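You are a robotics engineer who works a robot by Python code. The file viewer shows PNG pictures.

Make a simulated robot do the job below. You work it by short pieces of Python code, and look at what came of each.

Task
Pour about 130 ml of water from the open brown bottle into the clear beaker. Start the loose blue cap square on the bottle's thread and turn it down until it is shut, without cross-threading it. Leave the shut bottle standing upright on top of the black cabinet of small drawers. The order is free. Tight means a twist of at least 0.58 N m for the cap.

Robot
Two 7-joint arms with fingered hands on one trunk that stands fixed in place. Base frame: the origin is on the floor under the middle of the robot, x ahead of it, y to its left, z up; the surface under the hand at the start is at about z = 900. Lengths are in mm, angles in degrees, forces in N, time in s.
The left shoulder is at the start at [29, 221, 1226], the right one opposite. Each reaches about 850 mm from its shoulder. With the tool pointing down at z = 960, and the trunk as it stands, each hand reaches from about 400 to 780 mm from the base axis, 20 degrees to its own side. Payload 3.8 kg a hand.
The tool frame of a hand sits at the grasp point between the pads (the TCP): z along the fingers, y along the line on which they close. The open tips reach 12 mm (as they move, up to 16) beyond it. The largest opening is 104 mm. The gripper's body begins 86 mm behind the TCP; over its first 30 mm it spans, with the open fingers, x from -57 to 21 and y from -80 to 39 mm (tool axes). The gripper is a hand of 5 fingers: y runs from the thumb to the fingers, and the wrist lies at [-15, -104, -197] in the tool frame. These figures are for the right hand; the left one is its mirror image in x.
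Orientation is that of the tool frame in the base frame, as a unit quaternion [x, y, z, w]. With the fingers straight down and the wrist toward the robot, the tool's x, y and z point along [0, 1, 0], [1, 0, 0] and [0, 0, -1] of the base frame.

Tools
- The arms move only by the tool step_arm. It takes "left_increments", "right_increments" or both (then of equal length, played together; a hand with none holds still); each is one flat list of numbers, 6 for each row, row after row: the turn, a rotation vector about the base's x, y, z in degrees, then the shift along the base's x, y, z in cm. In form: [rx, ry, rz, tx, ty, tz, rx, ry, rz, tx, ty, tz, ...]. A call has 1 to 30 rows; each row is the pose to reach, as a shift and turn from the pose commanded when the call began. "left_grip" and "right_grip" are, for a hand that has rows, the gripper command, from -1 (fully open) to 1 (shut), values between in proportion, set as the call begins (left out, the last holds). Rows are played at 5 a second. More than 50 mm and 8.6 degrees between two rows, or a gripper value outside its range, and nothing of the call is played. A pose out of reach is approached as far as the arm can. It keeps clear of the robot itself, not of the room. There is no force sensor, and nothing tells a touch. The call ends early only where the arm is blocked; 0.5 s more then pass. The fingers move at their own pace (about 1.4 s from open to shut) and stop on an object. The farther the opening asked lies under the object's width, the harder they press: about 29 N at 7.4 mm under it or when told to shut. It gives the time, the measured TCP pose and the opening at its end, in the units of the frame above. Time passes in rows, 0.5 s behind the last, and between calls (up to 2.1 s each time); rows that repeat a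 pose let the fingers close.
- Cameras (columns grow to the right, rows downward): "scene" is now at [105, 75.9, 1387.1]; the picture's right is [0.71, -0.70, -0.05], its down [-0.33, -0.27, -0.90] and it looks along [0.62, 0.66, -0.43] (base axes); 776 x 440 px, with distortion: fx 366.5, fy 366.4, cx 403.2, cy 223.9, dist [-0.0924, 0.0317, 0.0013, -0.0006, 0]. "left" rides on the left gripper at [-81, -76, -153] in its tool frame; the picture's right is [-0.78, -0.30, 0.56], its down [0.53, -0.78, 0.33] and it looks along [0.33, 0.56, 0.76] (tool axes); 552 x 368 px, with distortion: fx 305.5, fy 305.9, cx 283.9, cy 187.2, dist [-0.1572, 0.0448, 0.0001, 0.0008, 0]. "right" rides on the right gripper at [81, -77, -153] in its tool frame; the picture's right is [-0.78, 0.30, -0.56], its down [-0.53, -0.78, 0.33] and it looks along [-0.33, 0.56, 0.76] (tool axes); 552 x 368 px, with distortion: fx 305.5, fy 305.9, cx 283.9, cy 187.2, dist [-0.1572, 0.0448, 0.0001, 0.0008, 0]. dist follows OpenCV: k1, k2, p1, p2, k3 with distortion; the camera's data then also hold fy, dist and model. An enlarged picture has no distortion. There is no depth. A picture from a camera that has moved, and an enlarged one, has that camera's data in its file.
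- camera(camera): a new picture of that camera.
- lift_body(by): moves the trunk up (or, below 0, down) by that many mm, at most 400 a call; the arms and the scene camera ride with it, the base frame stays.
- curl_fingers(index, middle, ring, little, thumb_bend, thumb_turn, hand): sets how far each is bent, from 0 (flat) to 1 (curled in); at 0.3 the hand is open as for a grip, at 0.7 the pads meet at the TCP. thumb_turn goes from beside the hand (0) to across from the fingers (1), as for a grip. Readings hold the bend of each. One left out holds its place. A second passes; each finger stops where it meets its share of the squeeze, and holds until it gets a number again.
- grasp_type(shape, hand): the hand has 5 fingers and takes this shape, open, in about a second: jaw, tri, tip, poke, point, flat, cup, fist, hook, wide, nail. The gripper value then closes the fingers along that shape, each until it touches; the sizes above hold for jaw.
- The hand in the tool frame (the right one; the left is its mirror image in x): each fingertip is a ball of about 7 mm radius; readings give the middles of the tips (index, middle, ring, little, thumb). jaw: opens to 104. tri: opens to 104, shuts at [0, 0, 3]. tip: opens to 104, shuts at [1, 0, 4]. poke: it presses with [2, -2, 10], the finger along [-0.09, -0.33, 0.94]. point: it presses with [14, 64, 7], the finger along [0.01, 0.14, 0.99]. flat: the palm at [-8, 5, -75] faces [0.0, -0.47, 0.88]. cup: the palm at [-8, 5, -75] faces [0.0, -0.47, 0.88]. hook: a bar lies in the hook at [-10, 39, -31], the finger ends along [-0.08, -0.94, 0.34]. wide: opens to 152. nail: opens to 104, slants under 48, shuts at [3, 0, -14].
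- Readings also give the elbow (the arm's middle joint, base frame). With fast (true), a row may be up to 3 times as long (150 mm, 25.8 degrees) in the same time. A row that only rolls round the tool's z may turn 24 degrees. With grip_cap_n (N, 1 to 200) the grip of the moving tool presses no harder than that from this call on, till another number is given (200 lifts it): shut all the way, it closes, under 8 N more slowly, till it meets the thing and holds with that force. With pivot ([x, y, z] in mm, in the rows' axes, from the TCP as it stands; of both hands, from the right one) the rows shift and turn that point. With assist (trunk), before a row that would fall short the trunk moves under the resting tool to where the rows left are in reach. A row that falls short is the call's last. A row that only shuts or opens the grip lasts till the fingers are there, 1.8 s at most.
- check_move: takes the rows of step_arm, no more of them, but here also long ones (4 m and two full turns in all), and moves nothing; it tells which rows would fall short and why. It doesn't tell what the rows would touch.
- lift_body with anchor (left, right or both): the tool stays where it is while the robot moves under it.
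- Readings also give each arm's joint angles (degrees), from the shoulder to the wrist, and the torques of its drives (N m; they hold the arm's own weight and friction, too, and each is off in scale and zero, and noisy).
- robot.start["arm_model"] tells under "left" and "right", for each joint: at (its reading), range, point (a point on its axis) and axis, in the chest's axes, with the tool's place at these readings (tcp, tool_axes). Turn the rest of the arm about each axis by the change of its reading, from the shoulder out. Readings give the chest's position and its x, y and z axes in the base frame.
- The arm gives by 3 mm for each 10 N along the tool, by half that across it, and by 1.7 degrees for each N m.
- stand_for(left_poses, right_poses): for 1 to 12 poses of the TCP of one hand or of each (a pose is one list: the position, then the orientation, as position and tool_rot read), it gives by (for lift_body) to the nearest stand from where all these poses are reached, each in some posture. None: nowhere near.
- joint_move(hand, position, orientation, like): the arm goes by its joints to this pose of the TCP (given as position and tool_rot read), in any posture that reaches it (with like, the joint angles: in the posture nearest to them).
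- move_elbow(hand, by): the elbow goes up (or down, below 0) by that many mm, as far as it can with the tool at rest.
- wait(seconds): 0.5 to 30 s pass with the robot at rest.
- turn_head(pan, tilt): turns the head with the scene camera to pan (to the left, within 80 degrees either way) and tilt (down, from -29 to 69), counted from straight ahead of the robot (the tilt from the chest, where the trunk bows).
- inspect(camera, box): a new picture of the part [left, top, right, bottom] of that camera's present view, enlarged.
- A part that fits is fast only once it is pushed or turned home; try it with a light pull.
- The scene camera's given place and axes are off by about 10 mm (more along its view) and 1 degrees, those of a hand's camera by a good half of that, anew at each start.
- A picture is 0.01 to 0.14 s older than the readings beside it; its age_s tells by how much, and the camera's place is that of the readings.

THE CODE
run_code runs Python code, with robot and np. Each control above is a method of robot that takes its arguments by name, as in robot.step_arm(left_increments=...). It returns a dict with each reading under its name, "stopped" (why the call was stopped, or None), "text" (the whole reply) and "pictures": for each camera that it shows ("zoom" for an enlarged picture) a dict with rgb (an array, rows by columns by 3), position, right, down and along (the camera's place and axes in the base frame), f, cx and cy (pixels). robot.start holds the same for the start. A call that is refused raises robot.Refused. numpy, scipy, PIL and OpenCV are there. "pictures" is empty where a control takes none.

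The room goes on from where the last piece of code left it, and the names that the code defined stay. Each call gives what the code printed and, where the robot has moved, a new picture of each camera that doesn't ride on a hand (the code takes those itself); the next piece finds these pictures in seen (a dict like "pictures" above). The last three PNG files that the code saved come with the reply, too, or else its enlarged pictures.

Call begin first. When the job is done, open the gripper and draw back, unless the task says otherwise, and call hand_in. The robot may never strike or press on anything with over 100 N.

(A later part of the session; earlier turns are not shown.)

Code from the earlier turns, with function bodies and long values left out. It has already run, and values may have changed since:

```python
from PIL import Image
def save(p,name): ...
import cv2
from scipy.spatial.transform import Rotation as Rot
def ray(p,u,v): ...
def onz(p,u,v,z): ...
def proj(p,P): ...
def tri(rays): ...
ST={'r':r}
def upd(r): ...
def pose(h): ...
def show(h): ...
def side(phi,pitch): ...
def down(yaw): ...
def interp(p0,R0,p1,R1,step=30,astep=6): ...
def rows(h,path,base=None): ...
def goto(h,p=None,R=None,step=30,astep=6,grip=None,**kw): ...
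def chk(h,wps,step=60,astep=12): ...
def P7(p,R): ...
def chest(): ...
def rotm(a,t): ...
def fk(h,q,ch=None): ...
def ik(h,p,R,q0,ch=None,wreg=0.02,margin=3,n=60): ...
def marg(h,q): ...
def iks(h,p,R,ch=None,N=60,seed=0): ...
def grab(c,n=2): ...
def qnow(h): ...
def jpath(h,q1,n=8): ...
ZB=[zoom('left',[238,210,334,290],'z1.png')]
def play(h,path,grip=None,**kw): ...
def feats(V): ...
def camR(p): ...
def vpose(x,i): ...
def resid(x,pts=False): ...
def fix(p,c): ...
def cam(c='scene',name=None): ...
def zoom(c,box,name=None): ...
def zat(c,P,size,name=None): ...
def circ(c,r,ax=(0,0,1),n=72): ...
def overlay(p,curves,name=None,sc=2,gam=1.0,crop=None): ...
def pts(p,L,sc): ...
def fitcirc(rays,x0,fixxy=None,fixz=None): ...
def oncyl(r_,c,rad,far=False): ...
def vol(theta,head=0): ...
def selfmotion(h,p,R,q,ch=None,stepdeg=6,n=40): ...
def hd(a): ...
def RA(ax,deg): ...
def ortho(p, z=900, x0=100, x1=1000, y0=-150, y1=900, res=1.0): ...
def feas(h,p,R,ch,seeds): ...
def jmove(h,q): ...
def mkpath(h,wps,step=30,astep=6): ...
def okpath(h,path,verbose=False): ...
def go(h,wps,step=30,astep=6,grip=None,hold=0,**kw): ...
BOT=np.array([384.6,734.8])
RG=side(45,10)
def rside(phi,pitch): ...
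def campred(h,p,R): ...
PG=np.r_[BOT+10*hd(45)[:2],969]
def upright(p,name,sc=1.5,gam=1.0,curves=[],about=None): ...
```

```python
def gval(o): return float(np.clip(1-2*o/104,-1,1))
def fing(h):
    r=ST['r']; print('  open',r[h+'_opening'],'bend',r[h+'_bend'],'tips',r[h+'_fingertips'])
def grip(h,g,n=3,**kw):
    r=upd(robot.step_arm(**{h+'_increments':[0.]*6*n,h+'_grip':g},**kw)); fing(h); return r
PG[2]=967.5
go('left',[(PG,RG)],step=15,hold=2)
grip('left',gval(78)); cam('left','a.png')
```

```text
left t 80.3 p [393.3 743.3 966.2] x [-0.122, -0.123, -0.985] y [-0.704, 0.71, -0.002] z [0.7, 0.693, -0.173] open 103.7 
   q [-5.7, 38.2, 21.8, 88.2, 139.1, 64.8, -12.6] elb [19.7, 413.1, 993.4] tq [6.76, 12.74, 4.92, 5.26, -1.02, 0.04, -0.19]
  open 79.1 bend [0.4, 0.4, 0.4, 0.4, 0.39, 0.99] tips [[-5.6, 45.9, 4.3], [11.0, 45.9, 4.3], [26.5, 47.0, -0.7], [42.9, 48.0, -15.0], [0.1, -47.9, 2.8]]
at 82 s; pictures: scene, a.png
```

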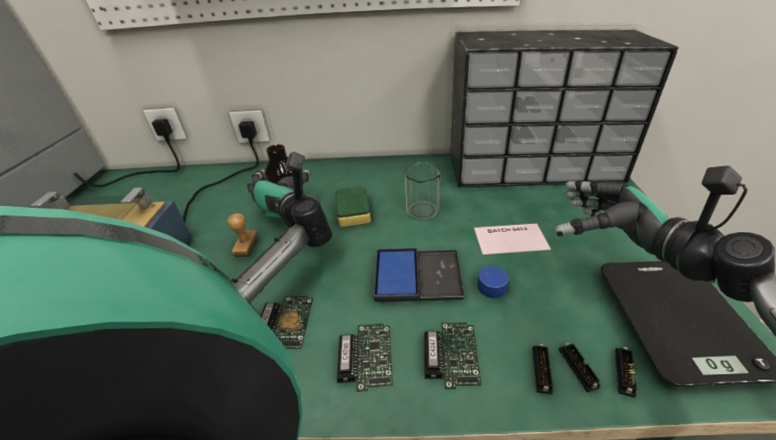

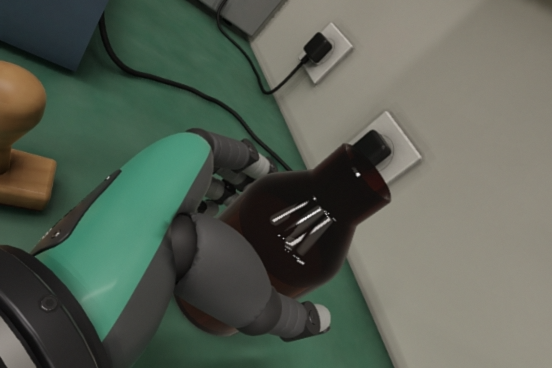

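```python
CMD={'left':pose('left'),'right':pose('right')}
def play(h,path,grip=None,**kw):
    r=None
    for i in range(0,len(path),30):
        seg=path[i:i+30]
        a={h+'_increments':rows(h,seg,CMD[h])}
        if grip is not None: a[h+'_grip']=grip
        r=upd(robot.step_arm(**a,**kw))
        extra=[l for l in r['text'].split('\n') if not l.startswith(('left_','right_','chest','head','trunk','time'))]
        if r.get('stopped') or any('short' in l or 'reach' in l or 'block' in l for l in extra):
            print('!!',extra); CMD[h]=pose(h); r['stopped']=r.get('stopped') or 'short'; break
        CMD[h]=(np.array(seg[-1][0],float),seg[-1][1])
    return r
def err(h):
    p,R=pose(h); return p-CMD[h][0],np.degrees((R*CMD[h][1].inv()).as_rotvec())
def mkpath(h,wps,step=30,astep=6):
    p0,R0=CMD[h]; path=[]
    for p,R in wps:
        p=p0 if p is None else np.array(p,float); R=R0 if R is None else R
        path+=interp(p0,R0,p,R,step,astep); p0,R0=p,R
    return path
def okpath(h,path,verbose=False):
    idx=np.unique(np.round(np.linspace(0,len(path)-1,min(30,len(path)))).astype(int))
    t=robot.check_move(**{h+'_increments':rows(h,[path[i] for i in idx],CMD[h])})['text']
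    ok='every row is in reach' in t
    if verbose or not ok: print(t)
    return ok
def show(h):
    r=ST['r']; p,R=pose(h); e=err(h)
    print(h,'t',r['time_s'],'p',p,'err',e[0].round(1),e[1].round(1),'open',r[h+'_opening'],'\n   q',r[h+'_joint angles'],'elb',r[h+'_elbow'],'tq',r[h+'_joint torques'])
show('left')
grip('left',1.0,n=8,grip_cap_n=7); show('left')
grip('left',1.0,n=6,grip_cap_n=200); show('left')
def botcurves(base,ax=(0,0,1)):
    ax=np.array(ax,float); return [circ(base+ax*136,18.7,ax),circ(base+ax*85.5,35,ax),circ(base+ax*1.5,34.7,ax)]
B0=np.r_[BOT,899.8]
p=zoom('left',[160,110,430,350]); overlay(p,botcurves(B0),'a.png',gam=0.7)
upright(zat('right',[384,735,965],170),'b.png',gam=0.7,curves=botcurves(B0))
```

```text
left t 81.9 p [393.1 743.3 966.3] err [0. 0. 0.] [0. 0. 0.] open 79.1 
   q [-5.7, 38.2, 21.8, 88.2, 139.1, 64.8, -12.7] elb [19.7, 413.1, 993.4] tq [6.12, 12.46, 5.05, 4.93, -1.07, -0.03, -0.13]
  open 59.5 bend [0.5, 0.49, 0.47, 0.5, 0.45, 0.99] tips [[-5.8, 32.4, 3.1], [10.9, 34.8, 3.7], [27.5, 38.3, -0.1], [41.8, 36.1, -12.0], [-0.2, -39.6, 3.5]]
left t 84.2 p [393.2 743.8 966.1] err [ 0.1  0.5 -0.2] [-0.1  0.  -0.1] open 59.5 
   q [-5.8, 38.2, 21.8, 88.2, 139.1, 64.7, -12.7] elb [19.7, 413.1, 993.4] tq [6.63, 12.08, 4.41, 5.02, -1.02, -0.17, -0.12]
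  open 50.8 bend [0.51, 0.5, 0.48, 0.5, 0.52, 0.99] tips [[-6.1, 31.7, 4.1], [10.9, 34.2, 4.8], [26.8, 37.0, -0.3], [41.8, 36.1, -12.0], [-0.7, -38.2, 3.4]]
left t 85.5 p [393.5 743.8 966. ] err [ 0.4  0.5 -0.3] [ 0.1  0.2 -0. ] open 50.8 
   q [-5.7, 38.3, 21.7, 88.1, 138.9, 64.7, -12.6] elb [22.8, 411.6, 996.1] tq [6.89, 11.56, 5.1, 5.03, -1.02, 0.01, -0.03]
at 86 s; pictures: scene, a.png, b.png
```

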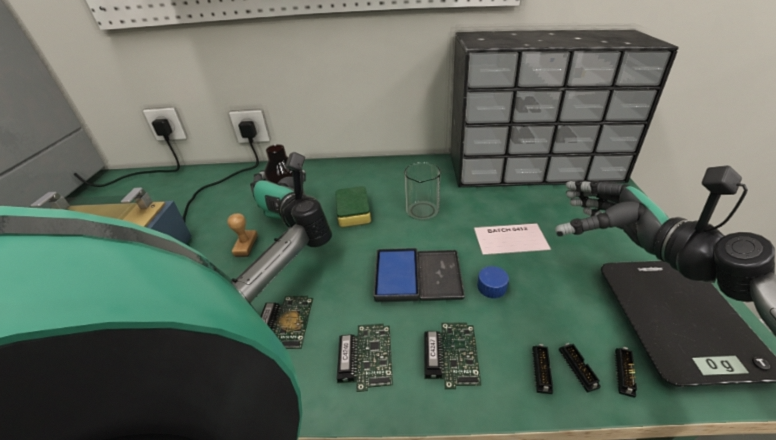

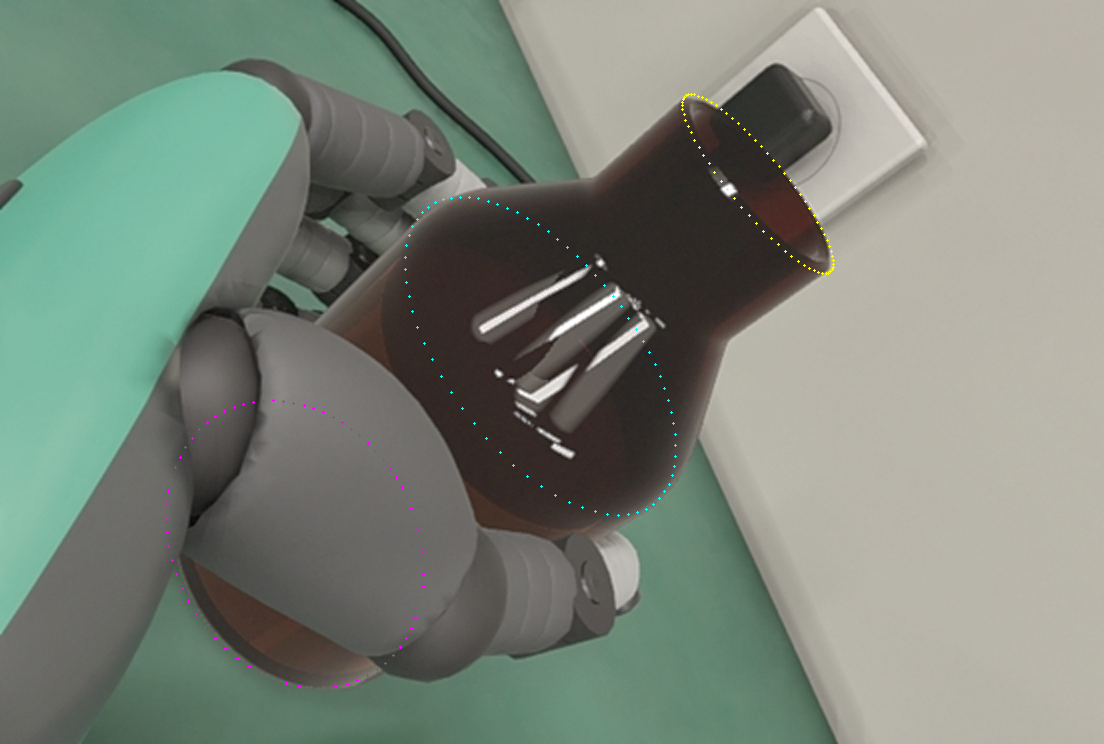

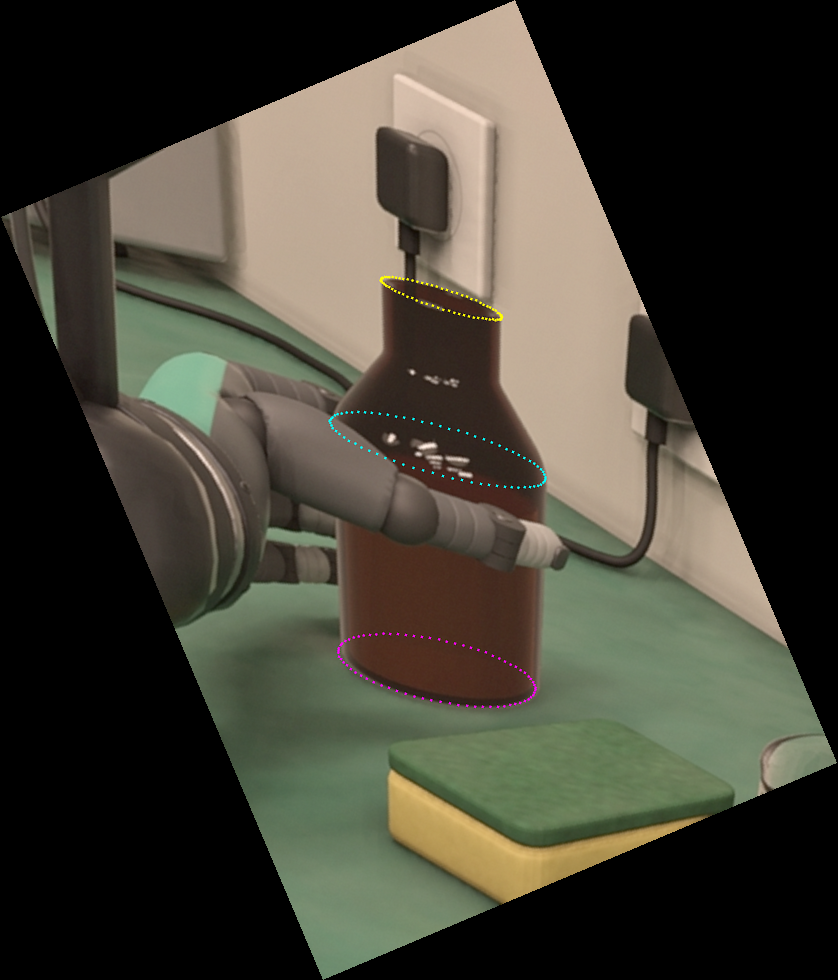

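```python
p,R=pose('left'); Bt=R.inv().apply(B0-p); At=R.inv().apply([0,0,1]); print(Bt,At)
def botnow():
    p,R=pose('left'); return p+R.apply(Bt),R.apply(At)
go('left',[(CMD['left'][0]+[0,0,15],None)],step=5)
go('left',[(CMD['left'][0]+[0,0,70],None)],step=12,hold=2); fing('left')
p=zoom('left',[160,110,430,350]); overlay(p,botcurves(*botnow()),'a.png',gam=0.7)
upright(zat('right',botnow()[0]+[0,0,65],170),'b.png',gam=0.7,curves=botcurves(*botnow()))
```

```text
[67.39 -0.36 -0.86] [-0.98  0.   -0.18]
left t 87.1 p [393.1 742.1 982.3] err [ 0.  -1.2  1. ] [ 0.  -0.1 -0. ] open 50.7 
   q [-5.9, 38.5, 22.9, 90.4, 140.3, 65.8, -15.0] elb [20.0, 411.3, 999.8] tq [8.76, 14.86, 6.47, 6.24, -1.78, -0.2, -0.05]
left t 88.9 p [ 391.8  743.  1052.7] err [-1.3 -0.3  1.4] [-0.  -0.1 -0.1] open 50.4 
   q [-6.1, 41.8, 28.1, 98.4, 147.5, 70.5, -25.0] elb [21.3, 425.8, 1010.4] tq [8.67, 14.86, 6.55, 5.66, -1.94, -0.71, 0.02]
  open 50.4 bend [0.51, 0.5, 0.48, 0.5, 0.54, 1.0] tips [[-5.1, 31.8, 3.8], [10.9, 34.2, 4.8], [27.0, 37.1, -0.3], [42.8, 36.5, -11.7], [-0.1, -38.1, 2.7]]
at 89 s; pictures: scene, a.png, b.png
```

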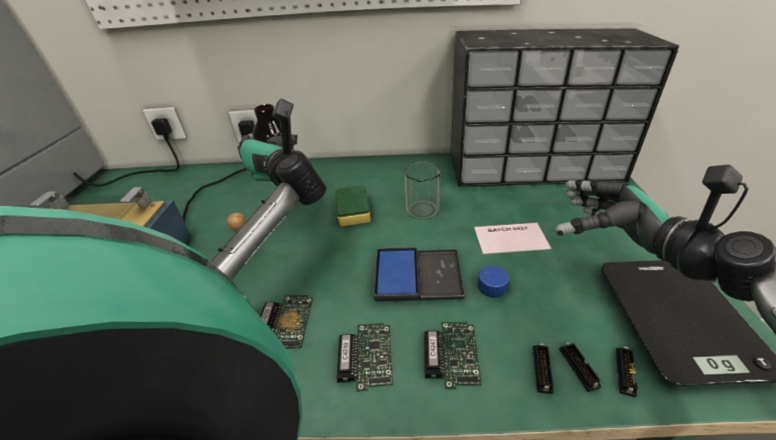

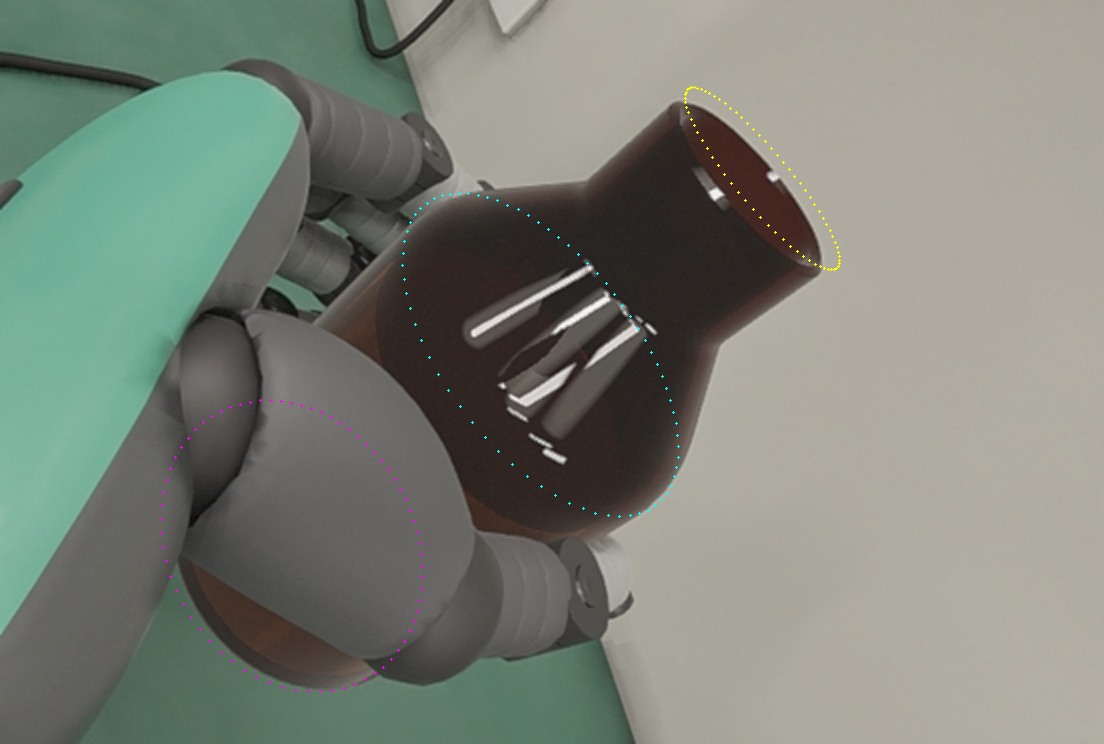

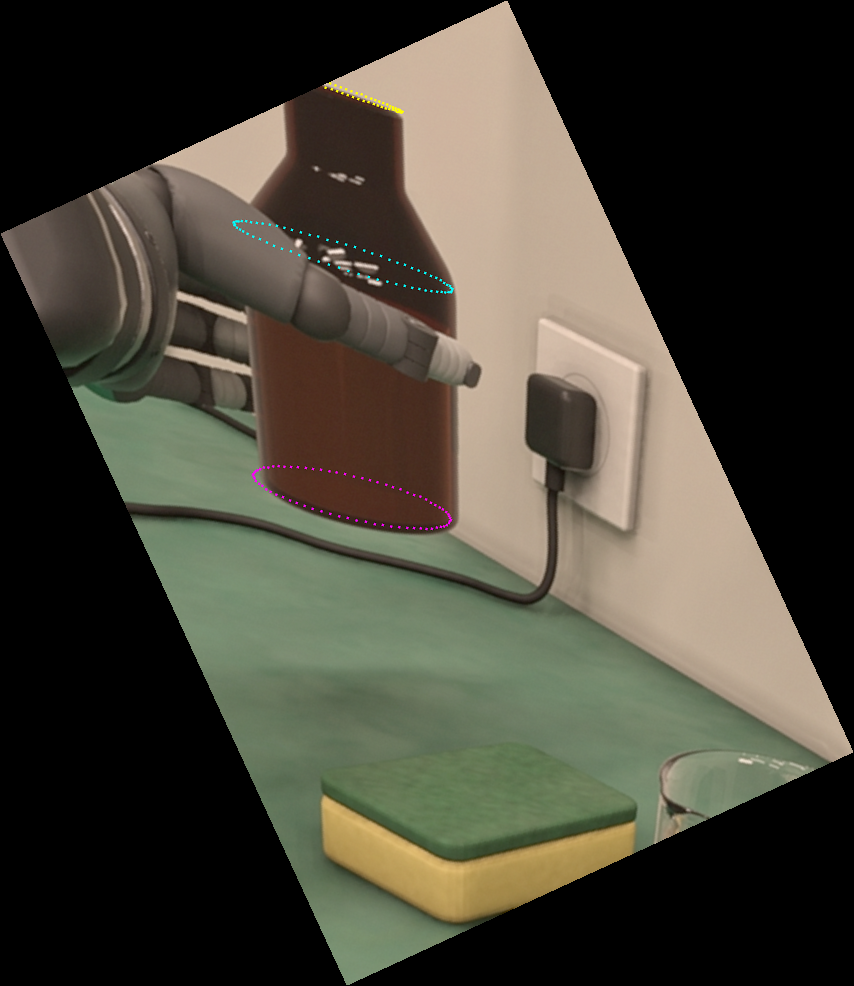

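```python
from scipy.ndimage import map_coordinates,gaussian_filter
def mkprof(poly,rr=1.5):
    # poly: list of (r,z) from the bottom axis to the top axis; returns dense (r,z,nr,nz)
    poly=np.array(poly,float); out=[]
    for i in range(len(poly)-1):
        a,b=poly[i],poly[i+1]; d=b-a; L=np.linalg.norm(d); n=np.array([d[1],-d[0]])/L
        for t in np.linspace(0,1,max(2,int(L/2.0)))[1:-1]: out.append([*(a+d*t),*n])
        if i<len(poly)-2:
            d2=poly[i+2]-b; n2=np.array([d2[1],-d2[0]])/np.linalg.norm(d2); a1=np.arctan2(n[1],n[0]);a2=np.arctan2(n2[1],n2[0])
            if a2>a1:
                for an in np.linspace(a1,a2,max(2,int(np.degrees(a2-a1)/4))): out.append([*b,np.cos(an),np.sin(an)])
    return np.array(out)
def frame(ax):
    ax=np.array(ax,float)/np.linalg.norm(ax); a=np.cross(ax,[0.31,0.95,0.02]);a/=np.linalg.norm(a); return np.c_[a,np.cross(ax,a),ax]
def contour(p,poly,base,ax):
    pr=mkprof(poly); F=frame(ax); c=F.T@(p['position']-base); rho=np.hypot(*c[:2]); ph=np.arctan2(c[1],c[0])
    r,z,nr,nz=pr.T; ok=np.abs(nr)>1e-3
    cs=np.where(ok,(nr*r+nz*(z-c[2]))/(np.where(ok,nr,1)*rho),2); ok&=np.abs(cs)<1
    P=[];N=[]
    for s in (1,-1):
        f=ph+s*np.arccos(cs[ok]); P.append(np.c_[r[ok]*np.cos(f),r[ok]*np.sin(f),z[ok]]); N.append(np.c_[nr[ok]*np.cos(f),nr[ok]*np.sin(f),nz[ok]])
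    P=np.vstack(P);N=np.vstack(N)
    d=P-c; d/=np.linalg.norm(d,axis=1)[:,None]; T=P[:,None]+d[:,None]*np.linspace(-120,120,81)[None,:,None]
    pl=np.array(poly,float)[1:-1]; rad=np.interp(T[...,2],pl[:,1]+1e-6*np.arange(len(pl)),pl[:,0],left=-1,right=-1)
    ins=((np.hypot(T[...,0],T[...,1])<rad-0.4)&(T[...,2]>pl[0,1]+0.3)&(T[...,2]<pl[-1,1]-0.3)).any(1)
    return P[~ins],N[~ins],F
def edges(p,Pw,Nw,rng,chan,thr):
    uv=proj(p,Pw); un=proj(p,Pw+Nw)-uv; ppm=np.linalg.norm(un,axis=1); H,W=chan.shape
    s=np.linspace(-rng,rng,int(rng*2*8)+1); S=uv[:,None]+un[:,None]*s[None,:,None]
    ok=(S[...,0].min(1)>1)&(S[...,0].max(1)<W-2)&(S[...,1].min(1)>1)&(S[...,1].max(1)<H-2)
    I=map_coordinates(chan,[S[...,1],S[...,0]],order=1); g=np.gradient(I,s,axis=1)/ppm[:,None]
    k=g.argmax(1); gm=g.max(1); ok&=(gm>thr)&(k>0)&(k<len(s)-1)
    return s[k],ok,S[np.arange(len(k)),k]
def darkch(p):
    return gaussian_filter(np.sqrt(np.asarray(p['rgb'],float)[...,1]+2)*12,0.8)
def fitrev(pics,poly,base,ax,chf=darkch,rngs=(6,4,2,1.2,1.2),thr=4,sel=None,fixax=False,out=None,prior=(20,10)):
    base=np.array(base,float); ax=np.array(ax,float); ax/=np.linalg.norm(ax); chs=[chf(p) for p in pics]; hz=poly[-1][1]/2
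    for rg in rngs:
        A=[];b=[];used=[]
        for k,(p,ch) in enumerate(zip(pics,chs)):
            P,N,F=contour(p,poly,base,ax); Pw=base+P@F.T; Nw=N@F.T; d,ok,E=edges(p,Pw,Nw,rg,ch,thr)
            if sel: ok&=sel(k,P,N,Pw,E)
            J=np.c_[Nw,np.cross(Pw-(base+ax*hz),Nw)@F[:,:2]*np.pi/180]; A.append(J[ok]);b.append(d[ok]);used.append((E[ok],proj(p,Pw)))
        A=np.vstack(A);b=np.concatenate(b); x=np.zeros(5); Pr=np.diag([1/prior[0]]*3+[1e3 if fixax else 1/prior[1]]*2)**2
        for it in range(12):
            e=b-A@x; sc=max(0.3,rg/2*0.7**it); w=1/(1+(e/sc)**2)**2; Hs=A.T@(A*w[:,None])+Pr; x=np.linalg.solve(Hs,A.T@(w*b))
        c=base+ax*hz+x[:3]; ax=Rot.from_rotvec(np.radians(F[:,:2]@x[3:])).apply(ax); base=c-ax*hz
    e=b-A@x
    if out:
        ims=[]
        for p,(E,U) in zip(pics,used):
            im=overlay(p,[],None,2,0.7)
            for q in U: cv2.circle(im,(int(q[0]*2+1),int(q[1]*2+1)),1,(255,255,0),-1)
            for q in E: cv2.circle(im,(int(q[0]*2+1),int(q[1]*2+1)),1,(255,0,0),-1)
            ims.append(cv2.resize(im,(int(im.shape[1]*600/im.shape[0]),600),interpolation=cv2.INTER_AREA))
        Image.fromarray(np.hstack(ims)).save(out)
    print('  fit n=%d inl=%d med=%.2f sd'%(len(e),(np.abs(e)<0.5).sum(),np.median(np.abs(e))),np.sqrt(np.diag(np.linalg.inv(Hs)))*1.0)
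    return base,ax
BP=[(0,0),(32.5,0),(34.3,1),(35,3),(35,85),(34.4,88.5),(33,92),(18.8,116),(18.8,135),(18,136),(0,136)]
for k in (1,3):
    P,N,F=contour(ZB[k],BP,B0,[0,0,1]); d,ok,E=edges(ZB[k],B0+P@F.T,N@F.T,3,darkch(ZB[k]),4)
    print([(z,round(float(np.mean(d[ok&(np.abs(P[:,2]-z)<2.6)])),1)) for z in range(0,137,5) if (ok&(np.abs(P[:,2]-z)<2.6)).any()])
b,a=fitrev(ZB,BP,B0,[0,0,1]); print(b,a)
```

```text
[(0, -1.1), (5, -1.3), (10, -1.6), (15, -1.4), (20, -1.5), (25, -1.4), (30, -1.4), (35, -1.2), (40, -1.2), (45, -1.2), (50, -1.1), (55, -0.9), (60, -1.0), (65, -1.0), (70, -0.8), (75, -0.7), (80, -0.9), (85, -0.9), (90, -1.1), (95, -1.3), (100, -0.6), (105, -1.3), (110, -1.5), (115, -1.1), (120, -0.5), (125, -0.5), (130, -0.5), (135, -0.4)]
[(0, -1.4), (5, -1.3), (10, -1.2), (15, -1.3), (20, -0.8), (25, -0.8), (30, -1.0), (35, -1.3), (40, -1.2), (45, -1.1), (50, -1.1), (55, -0.9), (60, -0.9), (65, -1.0), (70, -0.8), (75, -1.0), (80, -1.0), (85, -1.0), (90, -1.2), (95, -0.4), (100, -0.6), (105, -1.7), (110, -1.2), (115, -2.1), (120, -1.3), (125, -1.1), (130, -1.1), (135, -0.3)]
  fit n=375 inl=281 med=0.26 sd [0.13 0.38 0.41 0.38 0.13]
[383.8  736.15 899.49] [ 0.   -0.02  1.  ]
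at 89 s; pictures: none, as the robot has not moved
```

```python
BPa=[(0,0.8),(31.5,0.8),(33.2,1.8),(33.8,3.5),(34.1,85),(33.4,88.5),(32,92),(17.7,116),(18.0,135),(17.4,135.8),(0,135.8)]
b,a=fitrev(ZB,BPa,B0,[0,0,1]); print(b,np.degrees(a))
def botpics(cams=('left','right','scene')):
    b,a=botnow(); c=b+a*68; out=[]
    for k in cams: out.append(zoom('left',[140,110,440,350]) if k=='left' else zat(k,c,175))
    return out
def botfit(cams=('left','right','scene'),out='fit.png',store=True,**kw):
    global Bt,At
    b0,a0=botnow(); pics=botpics(cams); b,a=fitrev(pics,BPa,b0,a0,out=out,**kw)
    p,R=pose('left'); bt=R.inv().apply(b-p); at=R.inv().apply(a)
    print('  base',b,'mouth',b+136*a,'axis deg',np.degrees(a[:2]),'tilt %.1f'%np.degrees(np.arccos(a[2])),'| in tool',bt,np.degrees(at[1:]))
    if store: Bt,At=bt,at
    return b,a
botfit();
```

```text
fit n=459 inl=350 med=0.19 sd [0.12 0.37 0.29 0.38 0.11]
[384.75 734.38 899.49] [ 0.15  0.81 57.29]
  fit n=338 inl=217 med=0.31 sd [0.12 0.33 0.2  0.36 0.19]
  base [385.72 735.63 983.94] mouth [ 382.97  735.37 1119.91] axis deg [-1.16 -0.11] tilt 1.2 | in tool [69.37 -0.82  2.53] [  0.62 -10.8 ]
at 89 s; pictures: none, as the robot has not moved
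```

View /workdir/runs/start0/fit.png

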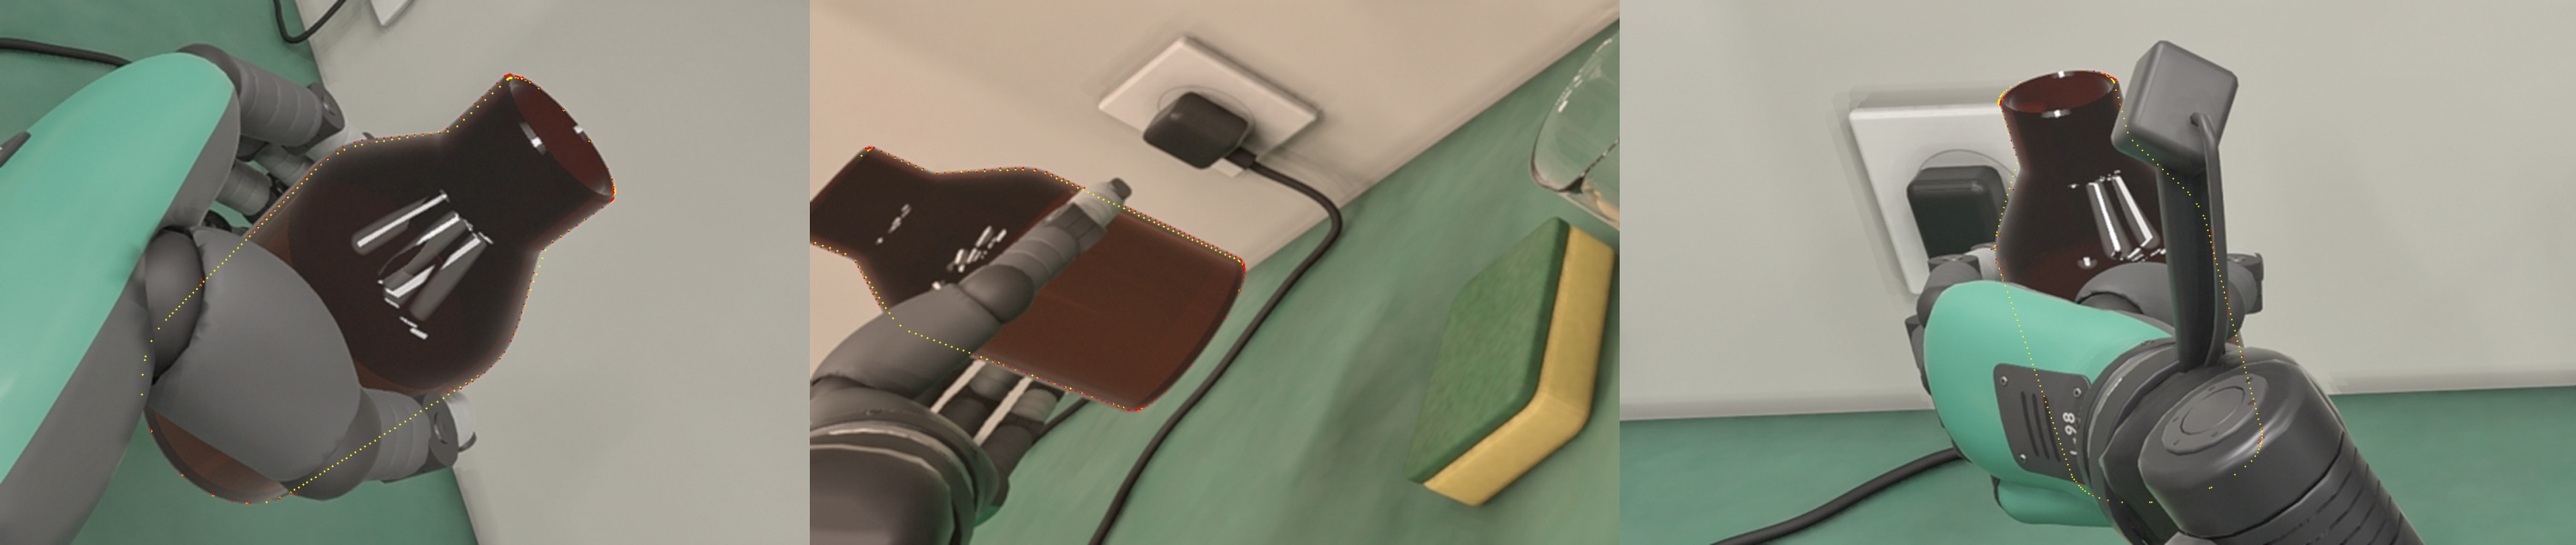

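```python
BKc=np.array([561.6,497.8,0]); Zv=np.array([0,0,1.])
def level(R):
    a=R.apply(At); v=np.cross(a,Zv); return Rot.from_rotvec(v/np.linalg.norm(v)*np.arccos(a[2]))*R
PSI=50; Dp=hd(PSI-90)
def pourpose(th,back=None,zl=None):
    if back is None: back=np.interp(th,[0,30,50,62,68,90],[80,55,32,19,15,14])
    if zl is None: zl=np.interp(th,[0,30,50,62,68,76,90],[1115,1075,1040,1020,1013,1010,1008])
    R=RA(hd(PSI),th)*level(side(PSI-37,10)); t=np.radians(th); a=R.apply(At)
    L=BKc-back*Dp+Zv*zl; M=L-18*(np.cos(t)*Dp-np.sin(t)*Zv); base=M-136*a
    return base-R.apply(Bt),R
rim=circ(BKc+Zv*993.5,35.5); 
wall=np.vstack([circ(BKc+Zv*z,35.5) for z in np.arange(903,994,10)])
def clearance(base,a,Pts):
    v=Pts-base; z=v@a; r=np.linalg.norm(v-z[:,None]*a,axis=1); pr=mkprof(BP)
    return np.hypot(r[:,None]-pr[None,:,0],z[:,None]-pr[None,:,1]).min()
for th in (0,15,30,40,50,56,62,68,72,76,80,85,90):
    p,R=pourpose(th); T=lambda v:p+R.apply(v)
    print(th,p.round(),'bottle-beaker %.1f'%clearance(T(Bt),R.apply(At),wall),'thumb',round(min(np.linalg.norm(wall-T(v),axis=1).min() for v in ([0,-40,3],[0,-46,-20],[0,-50,-45]))),'thumb z',T([0,-50,-30])[2].round(),'base z',T(Bt)[2].round(),'wrist',T([15,-104,-197]).round(),'cam',T([-81,-76,-153]).round())
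path=mkpath('left',[pourpose(0)],step=20,astep=4)
print(okpath('left',path+[pourpose(t) for t in range(5,92,5)],True))
go('left',[pourpose(0)],step=14,astep=2.5,hold=2)
botfit();
```

```text
0 [ 497.  563. 1048.] bottle-beaker 27.5 thumb 59 thumb z 1053.0 base z 979.0 wrist [ 329.  418. 1069.] cam [ 383.  458. 1155.]
15 [ 493.  566. 1033.] bottle-beaker 40.3 thumb 42 thumb z 1032.0 base z 968.0 wrist [ 331.  416. 1062.] cam [ 401.  442. 1142.]
30 [ 491.  568. 1022.] bottle-beaker 40.9 thumb 38 thumb z 1016.0 base z 966.0 wrist [ 335.  412. 1058.] cam [ 420.  426. 1125.]
40 [ 494.  566. 1013.] bottle-beaker 31.3 thumb 36 thumb z 1003.0 base z 965.0 wrist [ 343.  406. 1052.] cam [ 436.  413. 1108.]
50 [ 497.  563. 1006.] bottle-beaker 21.8 thumb 36 thumb z 992.0 base z 966.0 wrist [ 351.  399. 1046.] cam [ 452.  400. 1090.]
56 [ 500.  561. 1002.] bottle-beaker 16.3 thumb 36 thumb z 986.0 base z 969.0 wrist [ 357.  394. 1043.] cam [ 460.  392. 1078.]
62 [503. 558. 999.] bottle-beaker 9.5 thumb 35 thumb z 981.0 base z 972.0 wrist [ 363.  389. 1039.] cam [ 469.  385. 1066.]
68 [504. 557. 999.] bottle-beaker 5.4 thumb 36 thumb z 980.0 base z 979.0 wrist [ 368.  385. 1039.] cam [ 476.  379. 1057.]
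72 [ 504.  557. 1002.] bottle-beaker 6.2 thumb 39 thumb z 982.0 base z 987.0 wrist [ 370.  383. 1042.] cam [ 478.  377. 1054.]
76 [ 504.  558. 1005.] bottle-beaker 6.9 thumb 41 thumb z 985.0 base z 995.0 wrist [ 372.  382. 1044.] cam [ 481.  375. 1050.]
80 [ 504.  558. 1009.] bottle-beaker 8.3 thumb 44 thumb z 988.0 base z 1004.0 wrist [ 374.  380. 1047.] cam [ 483.  374. 1047.]
85 [ 504.  557. 1014.] bottle-beaker 9.9 thumb 46 thumb z 993.0 base z 1015.0 wrist [ 377.  377. 1051.] cam [ 486.  371. 1043.]
90 [ 505.  557. 1020.] bottle-beaker 11.5 thumb 48 thumb z 997.0 base z 1026.0 wrist [ 380.  375. 1055.] cam [ 488.  369. 1039.]
every row is in reach
left fingertips at the last pose, as now bent (base frame): [[522.0, 571.0, 1042.0], [510.0, 580.0, 1046.0], [496.0, 587.0, 1052.0], [478.0, 586.0, 1060.0], [490.0, 541.0, 987.0]]
True
left t 92.4 p [ 498.   562.3 1047.9] err [ 1.2 -0.9  0.3] [ 0.2 -0.1  0.3] open 50.3 
   q [-10.4, 42.2, 16.4, 114.6, 154.0, 59.9, -28.8] elb [4.5, 423.2, 1009.2] tq [9.26, 10.97, 7.14, 6.33, -1.76, -0.67, -0.11]
  fit n=379 inl=199 med=0.47 sd [0.13 0.22 0.25 0.26 0.14]
  base [486.17 558.01 980.38] mouth [ 483.46  559.73 1116.34] axis deg [-1.14  0.73] tilt 1.4 | in tool [68.64 -2.35  0.25] [  1.73 -11.56]
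at 92 s; pictures: scene
```

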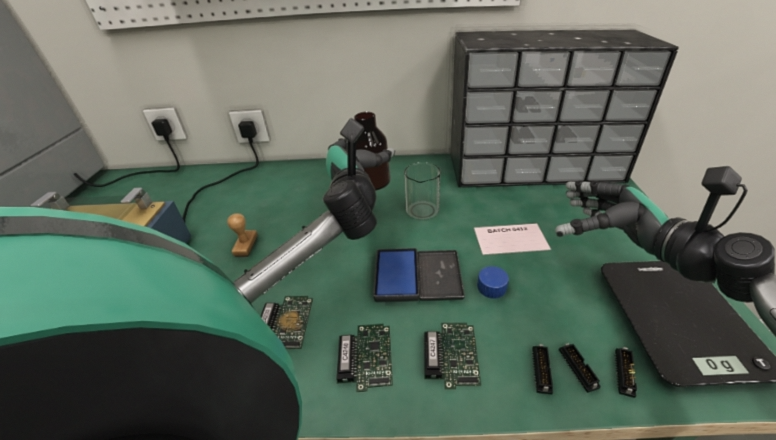

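```python
def fitrev(pics,poly,base,ax,chf=darkch,rngs=(6,4,2,1.2,1.2),thr=4,sel=None,fixax=False,out=None,prior=(20,10),nuis=0.8):
    base=np.array(base,float); ax=np.array(ax,float); ax/=np.linalg.norm(ax); chs=[chf(p) for p in pics]; hz=poly[-1][1]/2; n=len(pics); off=np.zeros((n,3))
    for rg in rngs:
        A=[];b=[];used=[]
        for k,(p,ch) in enumerate(zip(pics,chs)):
            P,N,F=contour(p,poly,base+off[k],ax); Pw=base+off[k]+P@F.T; Nw=N@F.T; d,ok,E=edges(p,Pw,Nw,rg,ch,thr)
            if sel: ok&=sel(k,P,N,Pw,E)
            J=np.zeros((len(P),5+3*n)); J[:,:5]=np.c_[Nw,np.cross(Pw-(base+ax*hz),Nw)@F[:,:2]*np.pi/180]; J[:,5+3*k:8+3*k]=Nw
            A.append(J[ok]);b.append((d+Nw@off[k])[ok]);used.append((E[ok],proj(p,Pw)))
        A=np.vstack(A);b=np.concatenate(b); x=np.r_[np.zeros(5),off.ravel()]; Pr=np.diag([1/prior[0]]*3+[1e3 if fixax else 1/prior[1]]*2+[1/nuis]*(3*n))**2
        for it in range(12):
            e=b-A@x; sc=max(0.3,rg/2*0.7**it); w=1/(1+(e/sc)**2)**2/0.6**2; Hs=A.T@(A*w[:,None])+Pr; x=np.linalg.solve(Hs,A.T@(w*b))
        c=base+ax*hz+x[:3]; ax=Rot.from_rotvec(np.radians(F[:,:2]@x[3:5])).apply(ax); base=c-ax*hz; off=x[5:].reshape(n,3)
    e=b-A@x
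    if out:
        ims=[]
        for p,(E,U) in zip(pics,used):
            im=overlay(p,[],None,2,0.7)
            for q in U: cv2.circle(im,(int(q[0]*2+1),int(q[1]*2+1)),1,(255,255,0),-1)
            for q in E: cv2.circle(im,(int(q[0]*2+1),int(q[1]*2+1)),1,(255,0,0),-1)
            ims.append(cv2.resize(im,(900,int(im.shape[0]*900/im.shape[1])),interpolation=cv2.INTER_AREA))
        Image.fromarray(np.vstack(ims)).save(out)
    print('  fit n=%d inl=%d med=%.2f sd'%(len(e),(np.abs(e)<0.5).sum(),np.median(np.abs(e))),np.sqrt(np.diag(np.linalg.inv(Hs)))[:5],'off',off.round(1).tolist())
    return base,ax
botfit();
_pp=pourpose
def pourpose(th,back=None,zl=None):
    if back is None: back=np.interp(th,[0,30,50,62,68,90],[80,55,34,20,16,15])
    if zl is None: zl=np.interp(th,[0,30,50,62,68,76,90],[1115,1075,1044,1024,1017,1013,1010])
    return _pp(th,back,zl)
TH={'v':0}
def tilt(to,dth=2.0,hold=2):
    n=max(1,int(np.ceil(abs(to-TH['v'])/dth))); ths=np.linspace(TH['v'],to,n+1)[1:]
    path=[pourpose(t) for t in ths]
    if not okpath('left',path): raise RuntimeError('reach')
    r=play('left',path+[path[-1]]*hold); TH['v']=to; show('left'); return r
go('left',[pourpose(0)],step=2,astep=1)
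tilt(55,2.0); fing('left')
botfit(out='a.png'); cam('left','b.png'); cam('right','c.png');
```

```text
fit n=403 inl=321 med=0.20 sd [0.51 0.57 0.49 0.16 0.08] off [[-0.8, 0.0, -0.9], [0.7, 0.1, 0.8], [0.1, -0.1, 0.1]]
  base [485.49 557.37 980.44] mouth [ 482.97  559.53 1116.4 ] axis deg [-1.06  0.91] tilt 1.4 | in tool [68.73 -2.81 -0.56] [  1.89 -11.44]
left t 93.1 p [ 500.9  562.2 1044.7] err [ 0.6 -2.4 -1.6] [ 0.  -0.2 -0. ] open 50.3 
   q [-9.9, 42.8, 15.7, 113.7, 153.9, 59.6, -29.3] elb [8.6, 426.3, 1009.5] tq [9.6, 11.86, 7.56, 5.93, -1.72, -0.6, -0.05]
left t 99.6 p [ 499.2  563.8 1003.9] err [-0.9 -0.9 -0.4] [0.  0.  0.1] open 49.6 
   q [-5.1, 59.6, -2.3, 109.4, 151.4, 74.8, -63.8] elb [36.3, 471.0, 1067.6] tq [10.65, 12.14, 8.76, 3.74, -2.04, 0.13, -0.1]
  open 49.6 bend [0.52, 0.5, 0.48, 0.51, 0.54, 0.99] tips [[-6.4, 31.6, 4.0], [11.2, 32.8, 3.9], [27.6, 36.0, 0.1], [41.6, 35.0, -12.2], [-0.7, -38.2, 2.0]]
  fit n=322 inl=237 med=0.20 sd [0.53 0.66 0.51 0.26 0.14] off [[-0.1, -0.2, 0.2], [0.6, 0.1, 0.2], [-0.5, 0.1, -0.5]]
  base [448.71 593.08 971.3 ] mouth [ 532.17  520.61 1050.54] axis deg [ 35.16 -30.53] tilt 54.4 | in tool [66.76 -3.17  1.69] [  1.91 -12.52]
at 100 s; pictures: scene, a.png, b.png, c.png
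```

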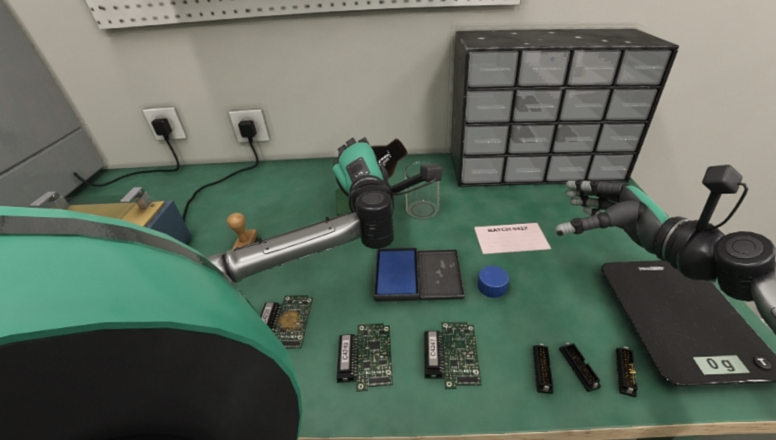

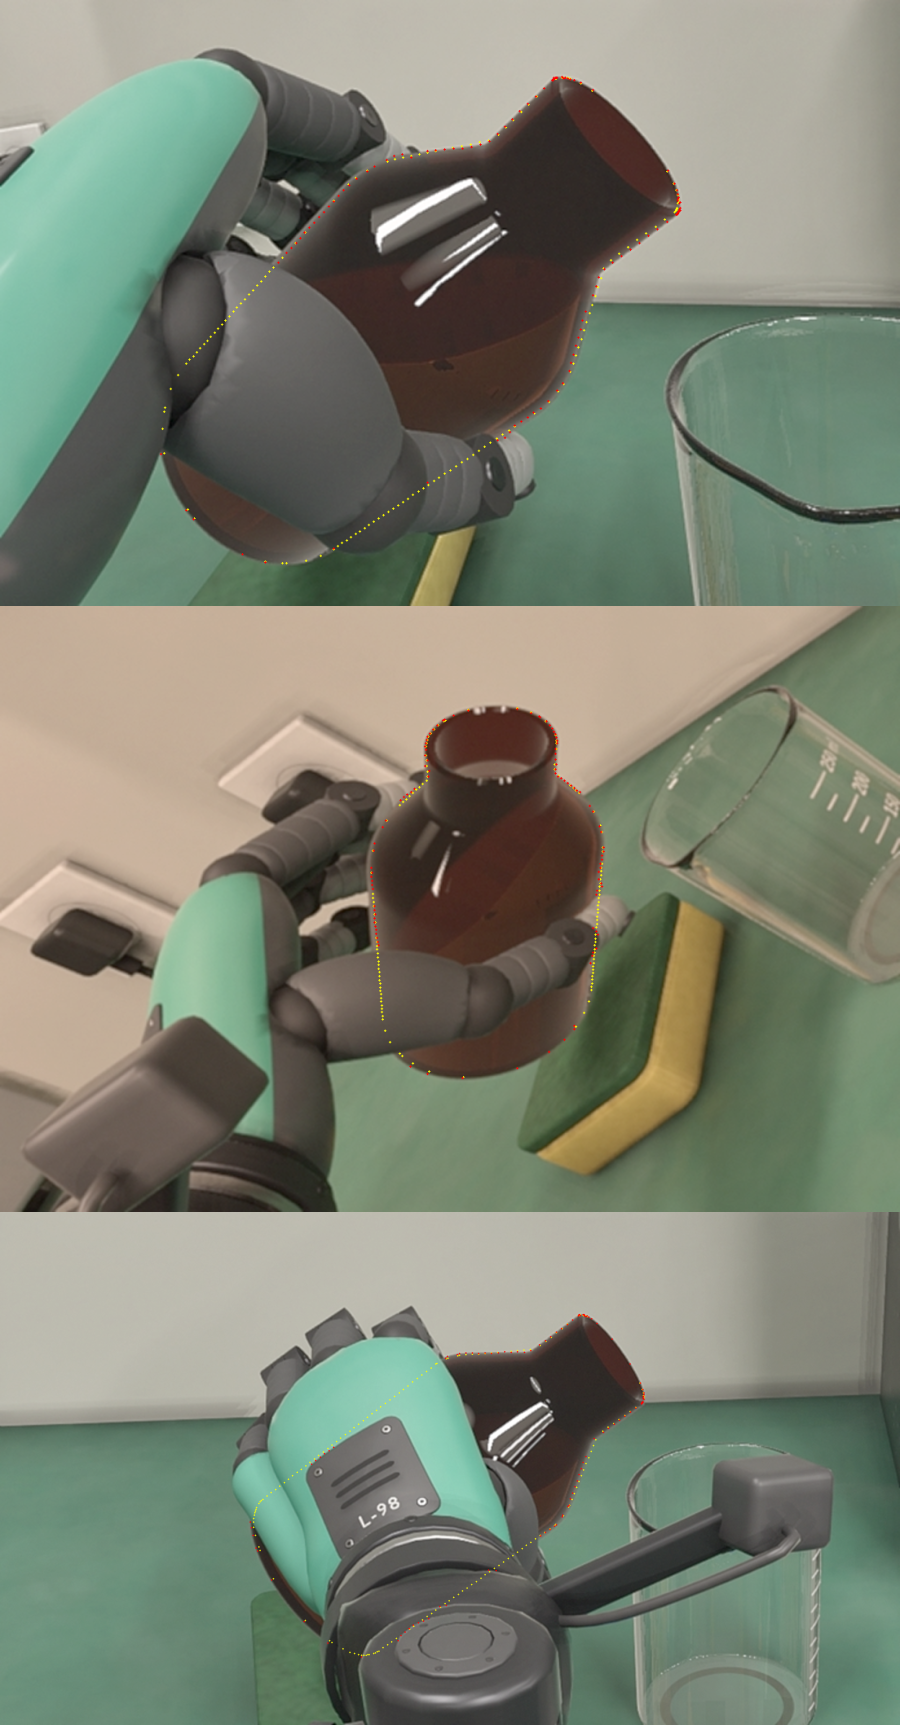

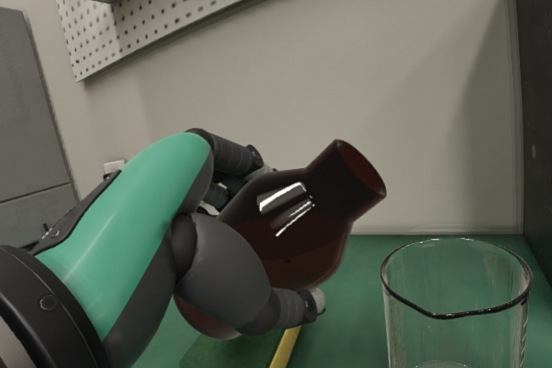

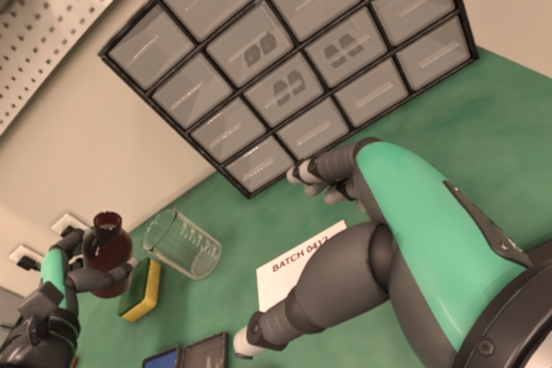

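```python
def pourview(name='a.png'):
    a=zoom('left',[282,150,552,368]); b=zat('right',BKc+[0,0,965],150)
    upright(b,'tmp.png',sc=1.5,about=BKc+[0,0,950]); ib=Image.open('tmp.png'); ia=Image.fromarray(overlay(a,[],None,1.5))
    W=ia.width+ib.width; H=max(ia.height,ib.height); im=Image.new('RGB',(W,H)); im.paste(ia,(0,0)); im.paste(ib,(ia.width,0)); im.save(name); return a,b
def lipnow():
    b,a=botnow(); d=np.array([a[0],a[1],0]);d/=np.linalg.norm(d); t=np.arccos(a[2]); L=b+136*a+18*(np.cos(t)*d-np.sin(t)*Zv)
    print('  tilt %.1f lip rel: along %.1f across %.1f z %.1f clear %.1f'%(np.degrees(t),(L-BKc)@Dp,(L-BKc)@hd(PSI),L[2],clearance(b,a,wall)))
tilt(68,1.0); botfit(out='fit.png',rngs=(3,2,1.2,1.2)); lipnow(); pourview();
```

```text
left t 102.6 p [ 502.1  559.  1001.7] err [-1.1 -2.1  0.9] [0.1 0.1 0. ] open 49.6 
   q [1.4, 60.5, -9.7, 107.7, 150.2, 78.6, -75.9] elb [52.2, 471.9, 1068.0] tq [11.49, 12.09, 8.54, 3.68, -2.09, 0.15, -0.07]
  fit n=325 inl=263 med=0.19 sd [0.5  0.66 0.5  0.27 0.15] off [[-1.1, 0.2, 0.5], [1.5, 0.1, -0.0], [-0.4, -0.3, -0.5]]
  base [446.46 592.91 982.56] mouth [ 542.77  511.15 1032.9 ] axis deg [ 40.58 -34.44] tilt 68.3 | in tool [67.76 -3.1   3.33] [  1.57 -12.68]
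  tilt 68.3 lip rel: along -16.3 across -1.9 z 1016.2 clear 8.6
at 103 s; pictures: scene, fit.png, tmp.png, a.png
```

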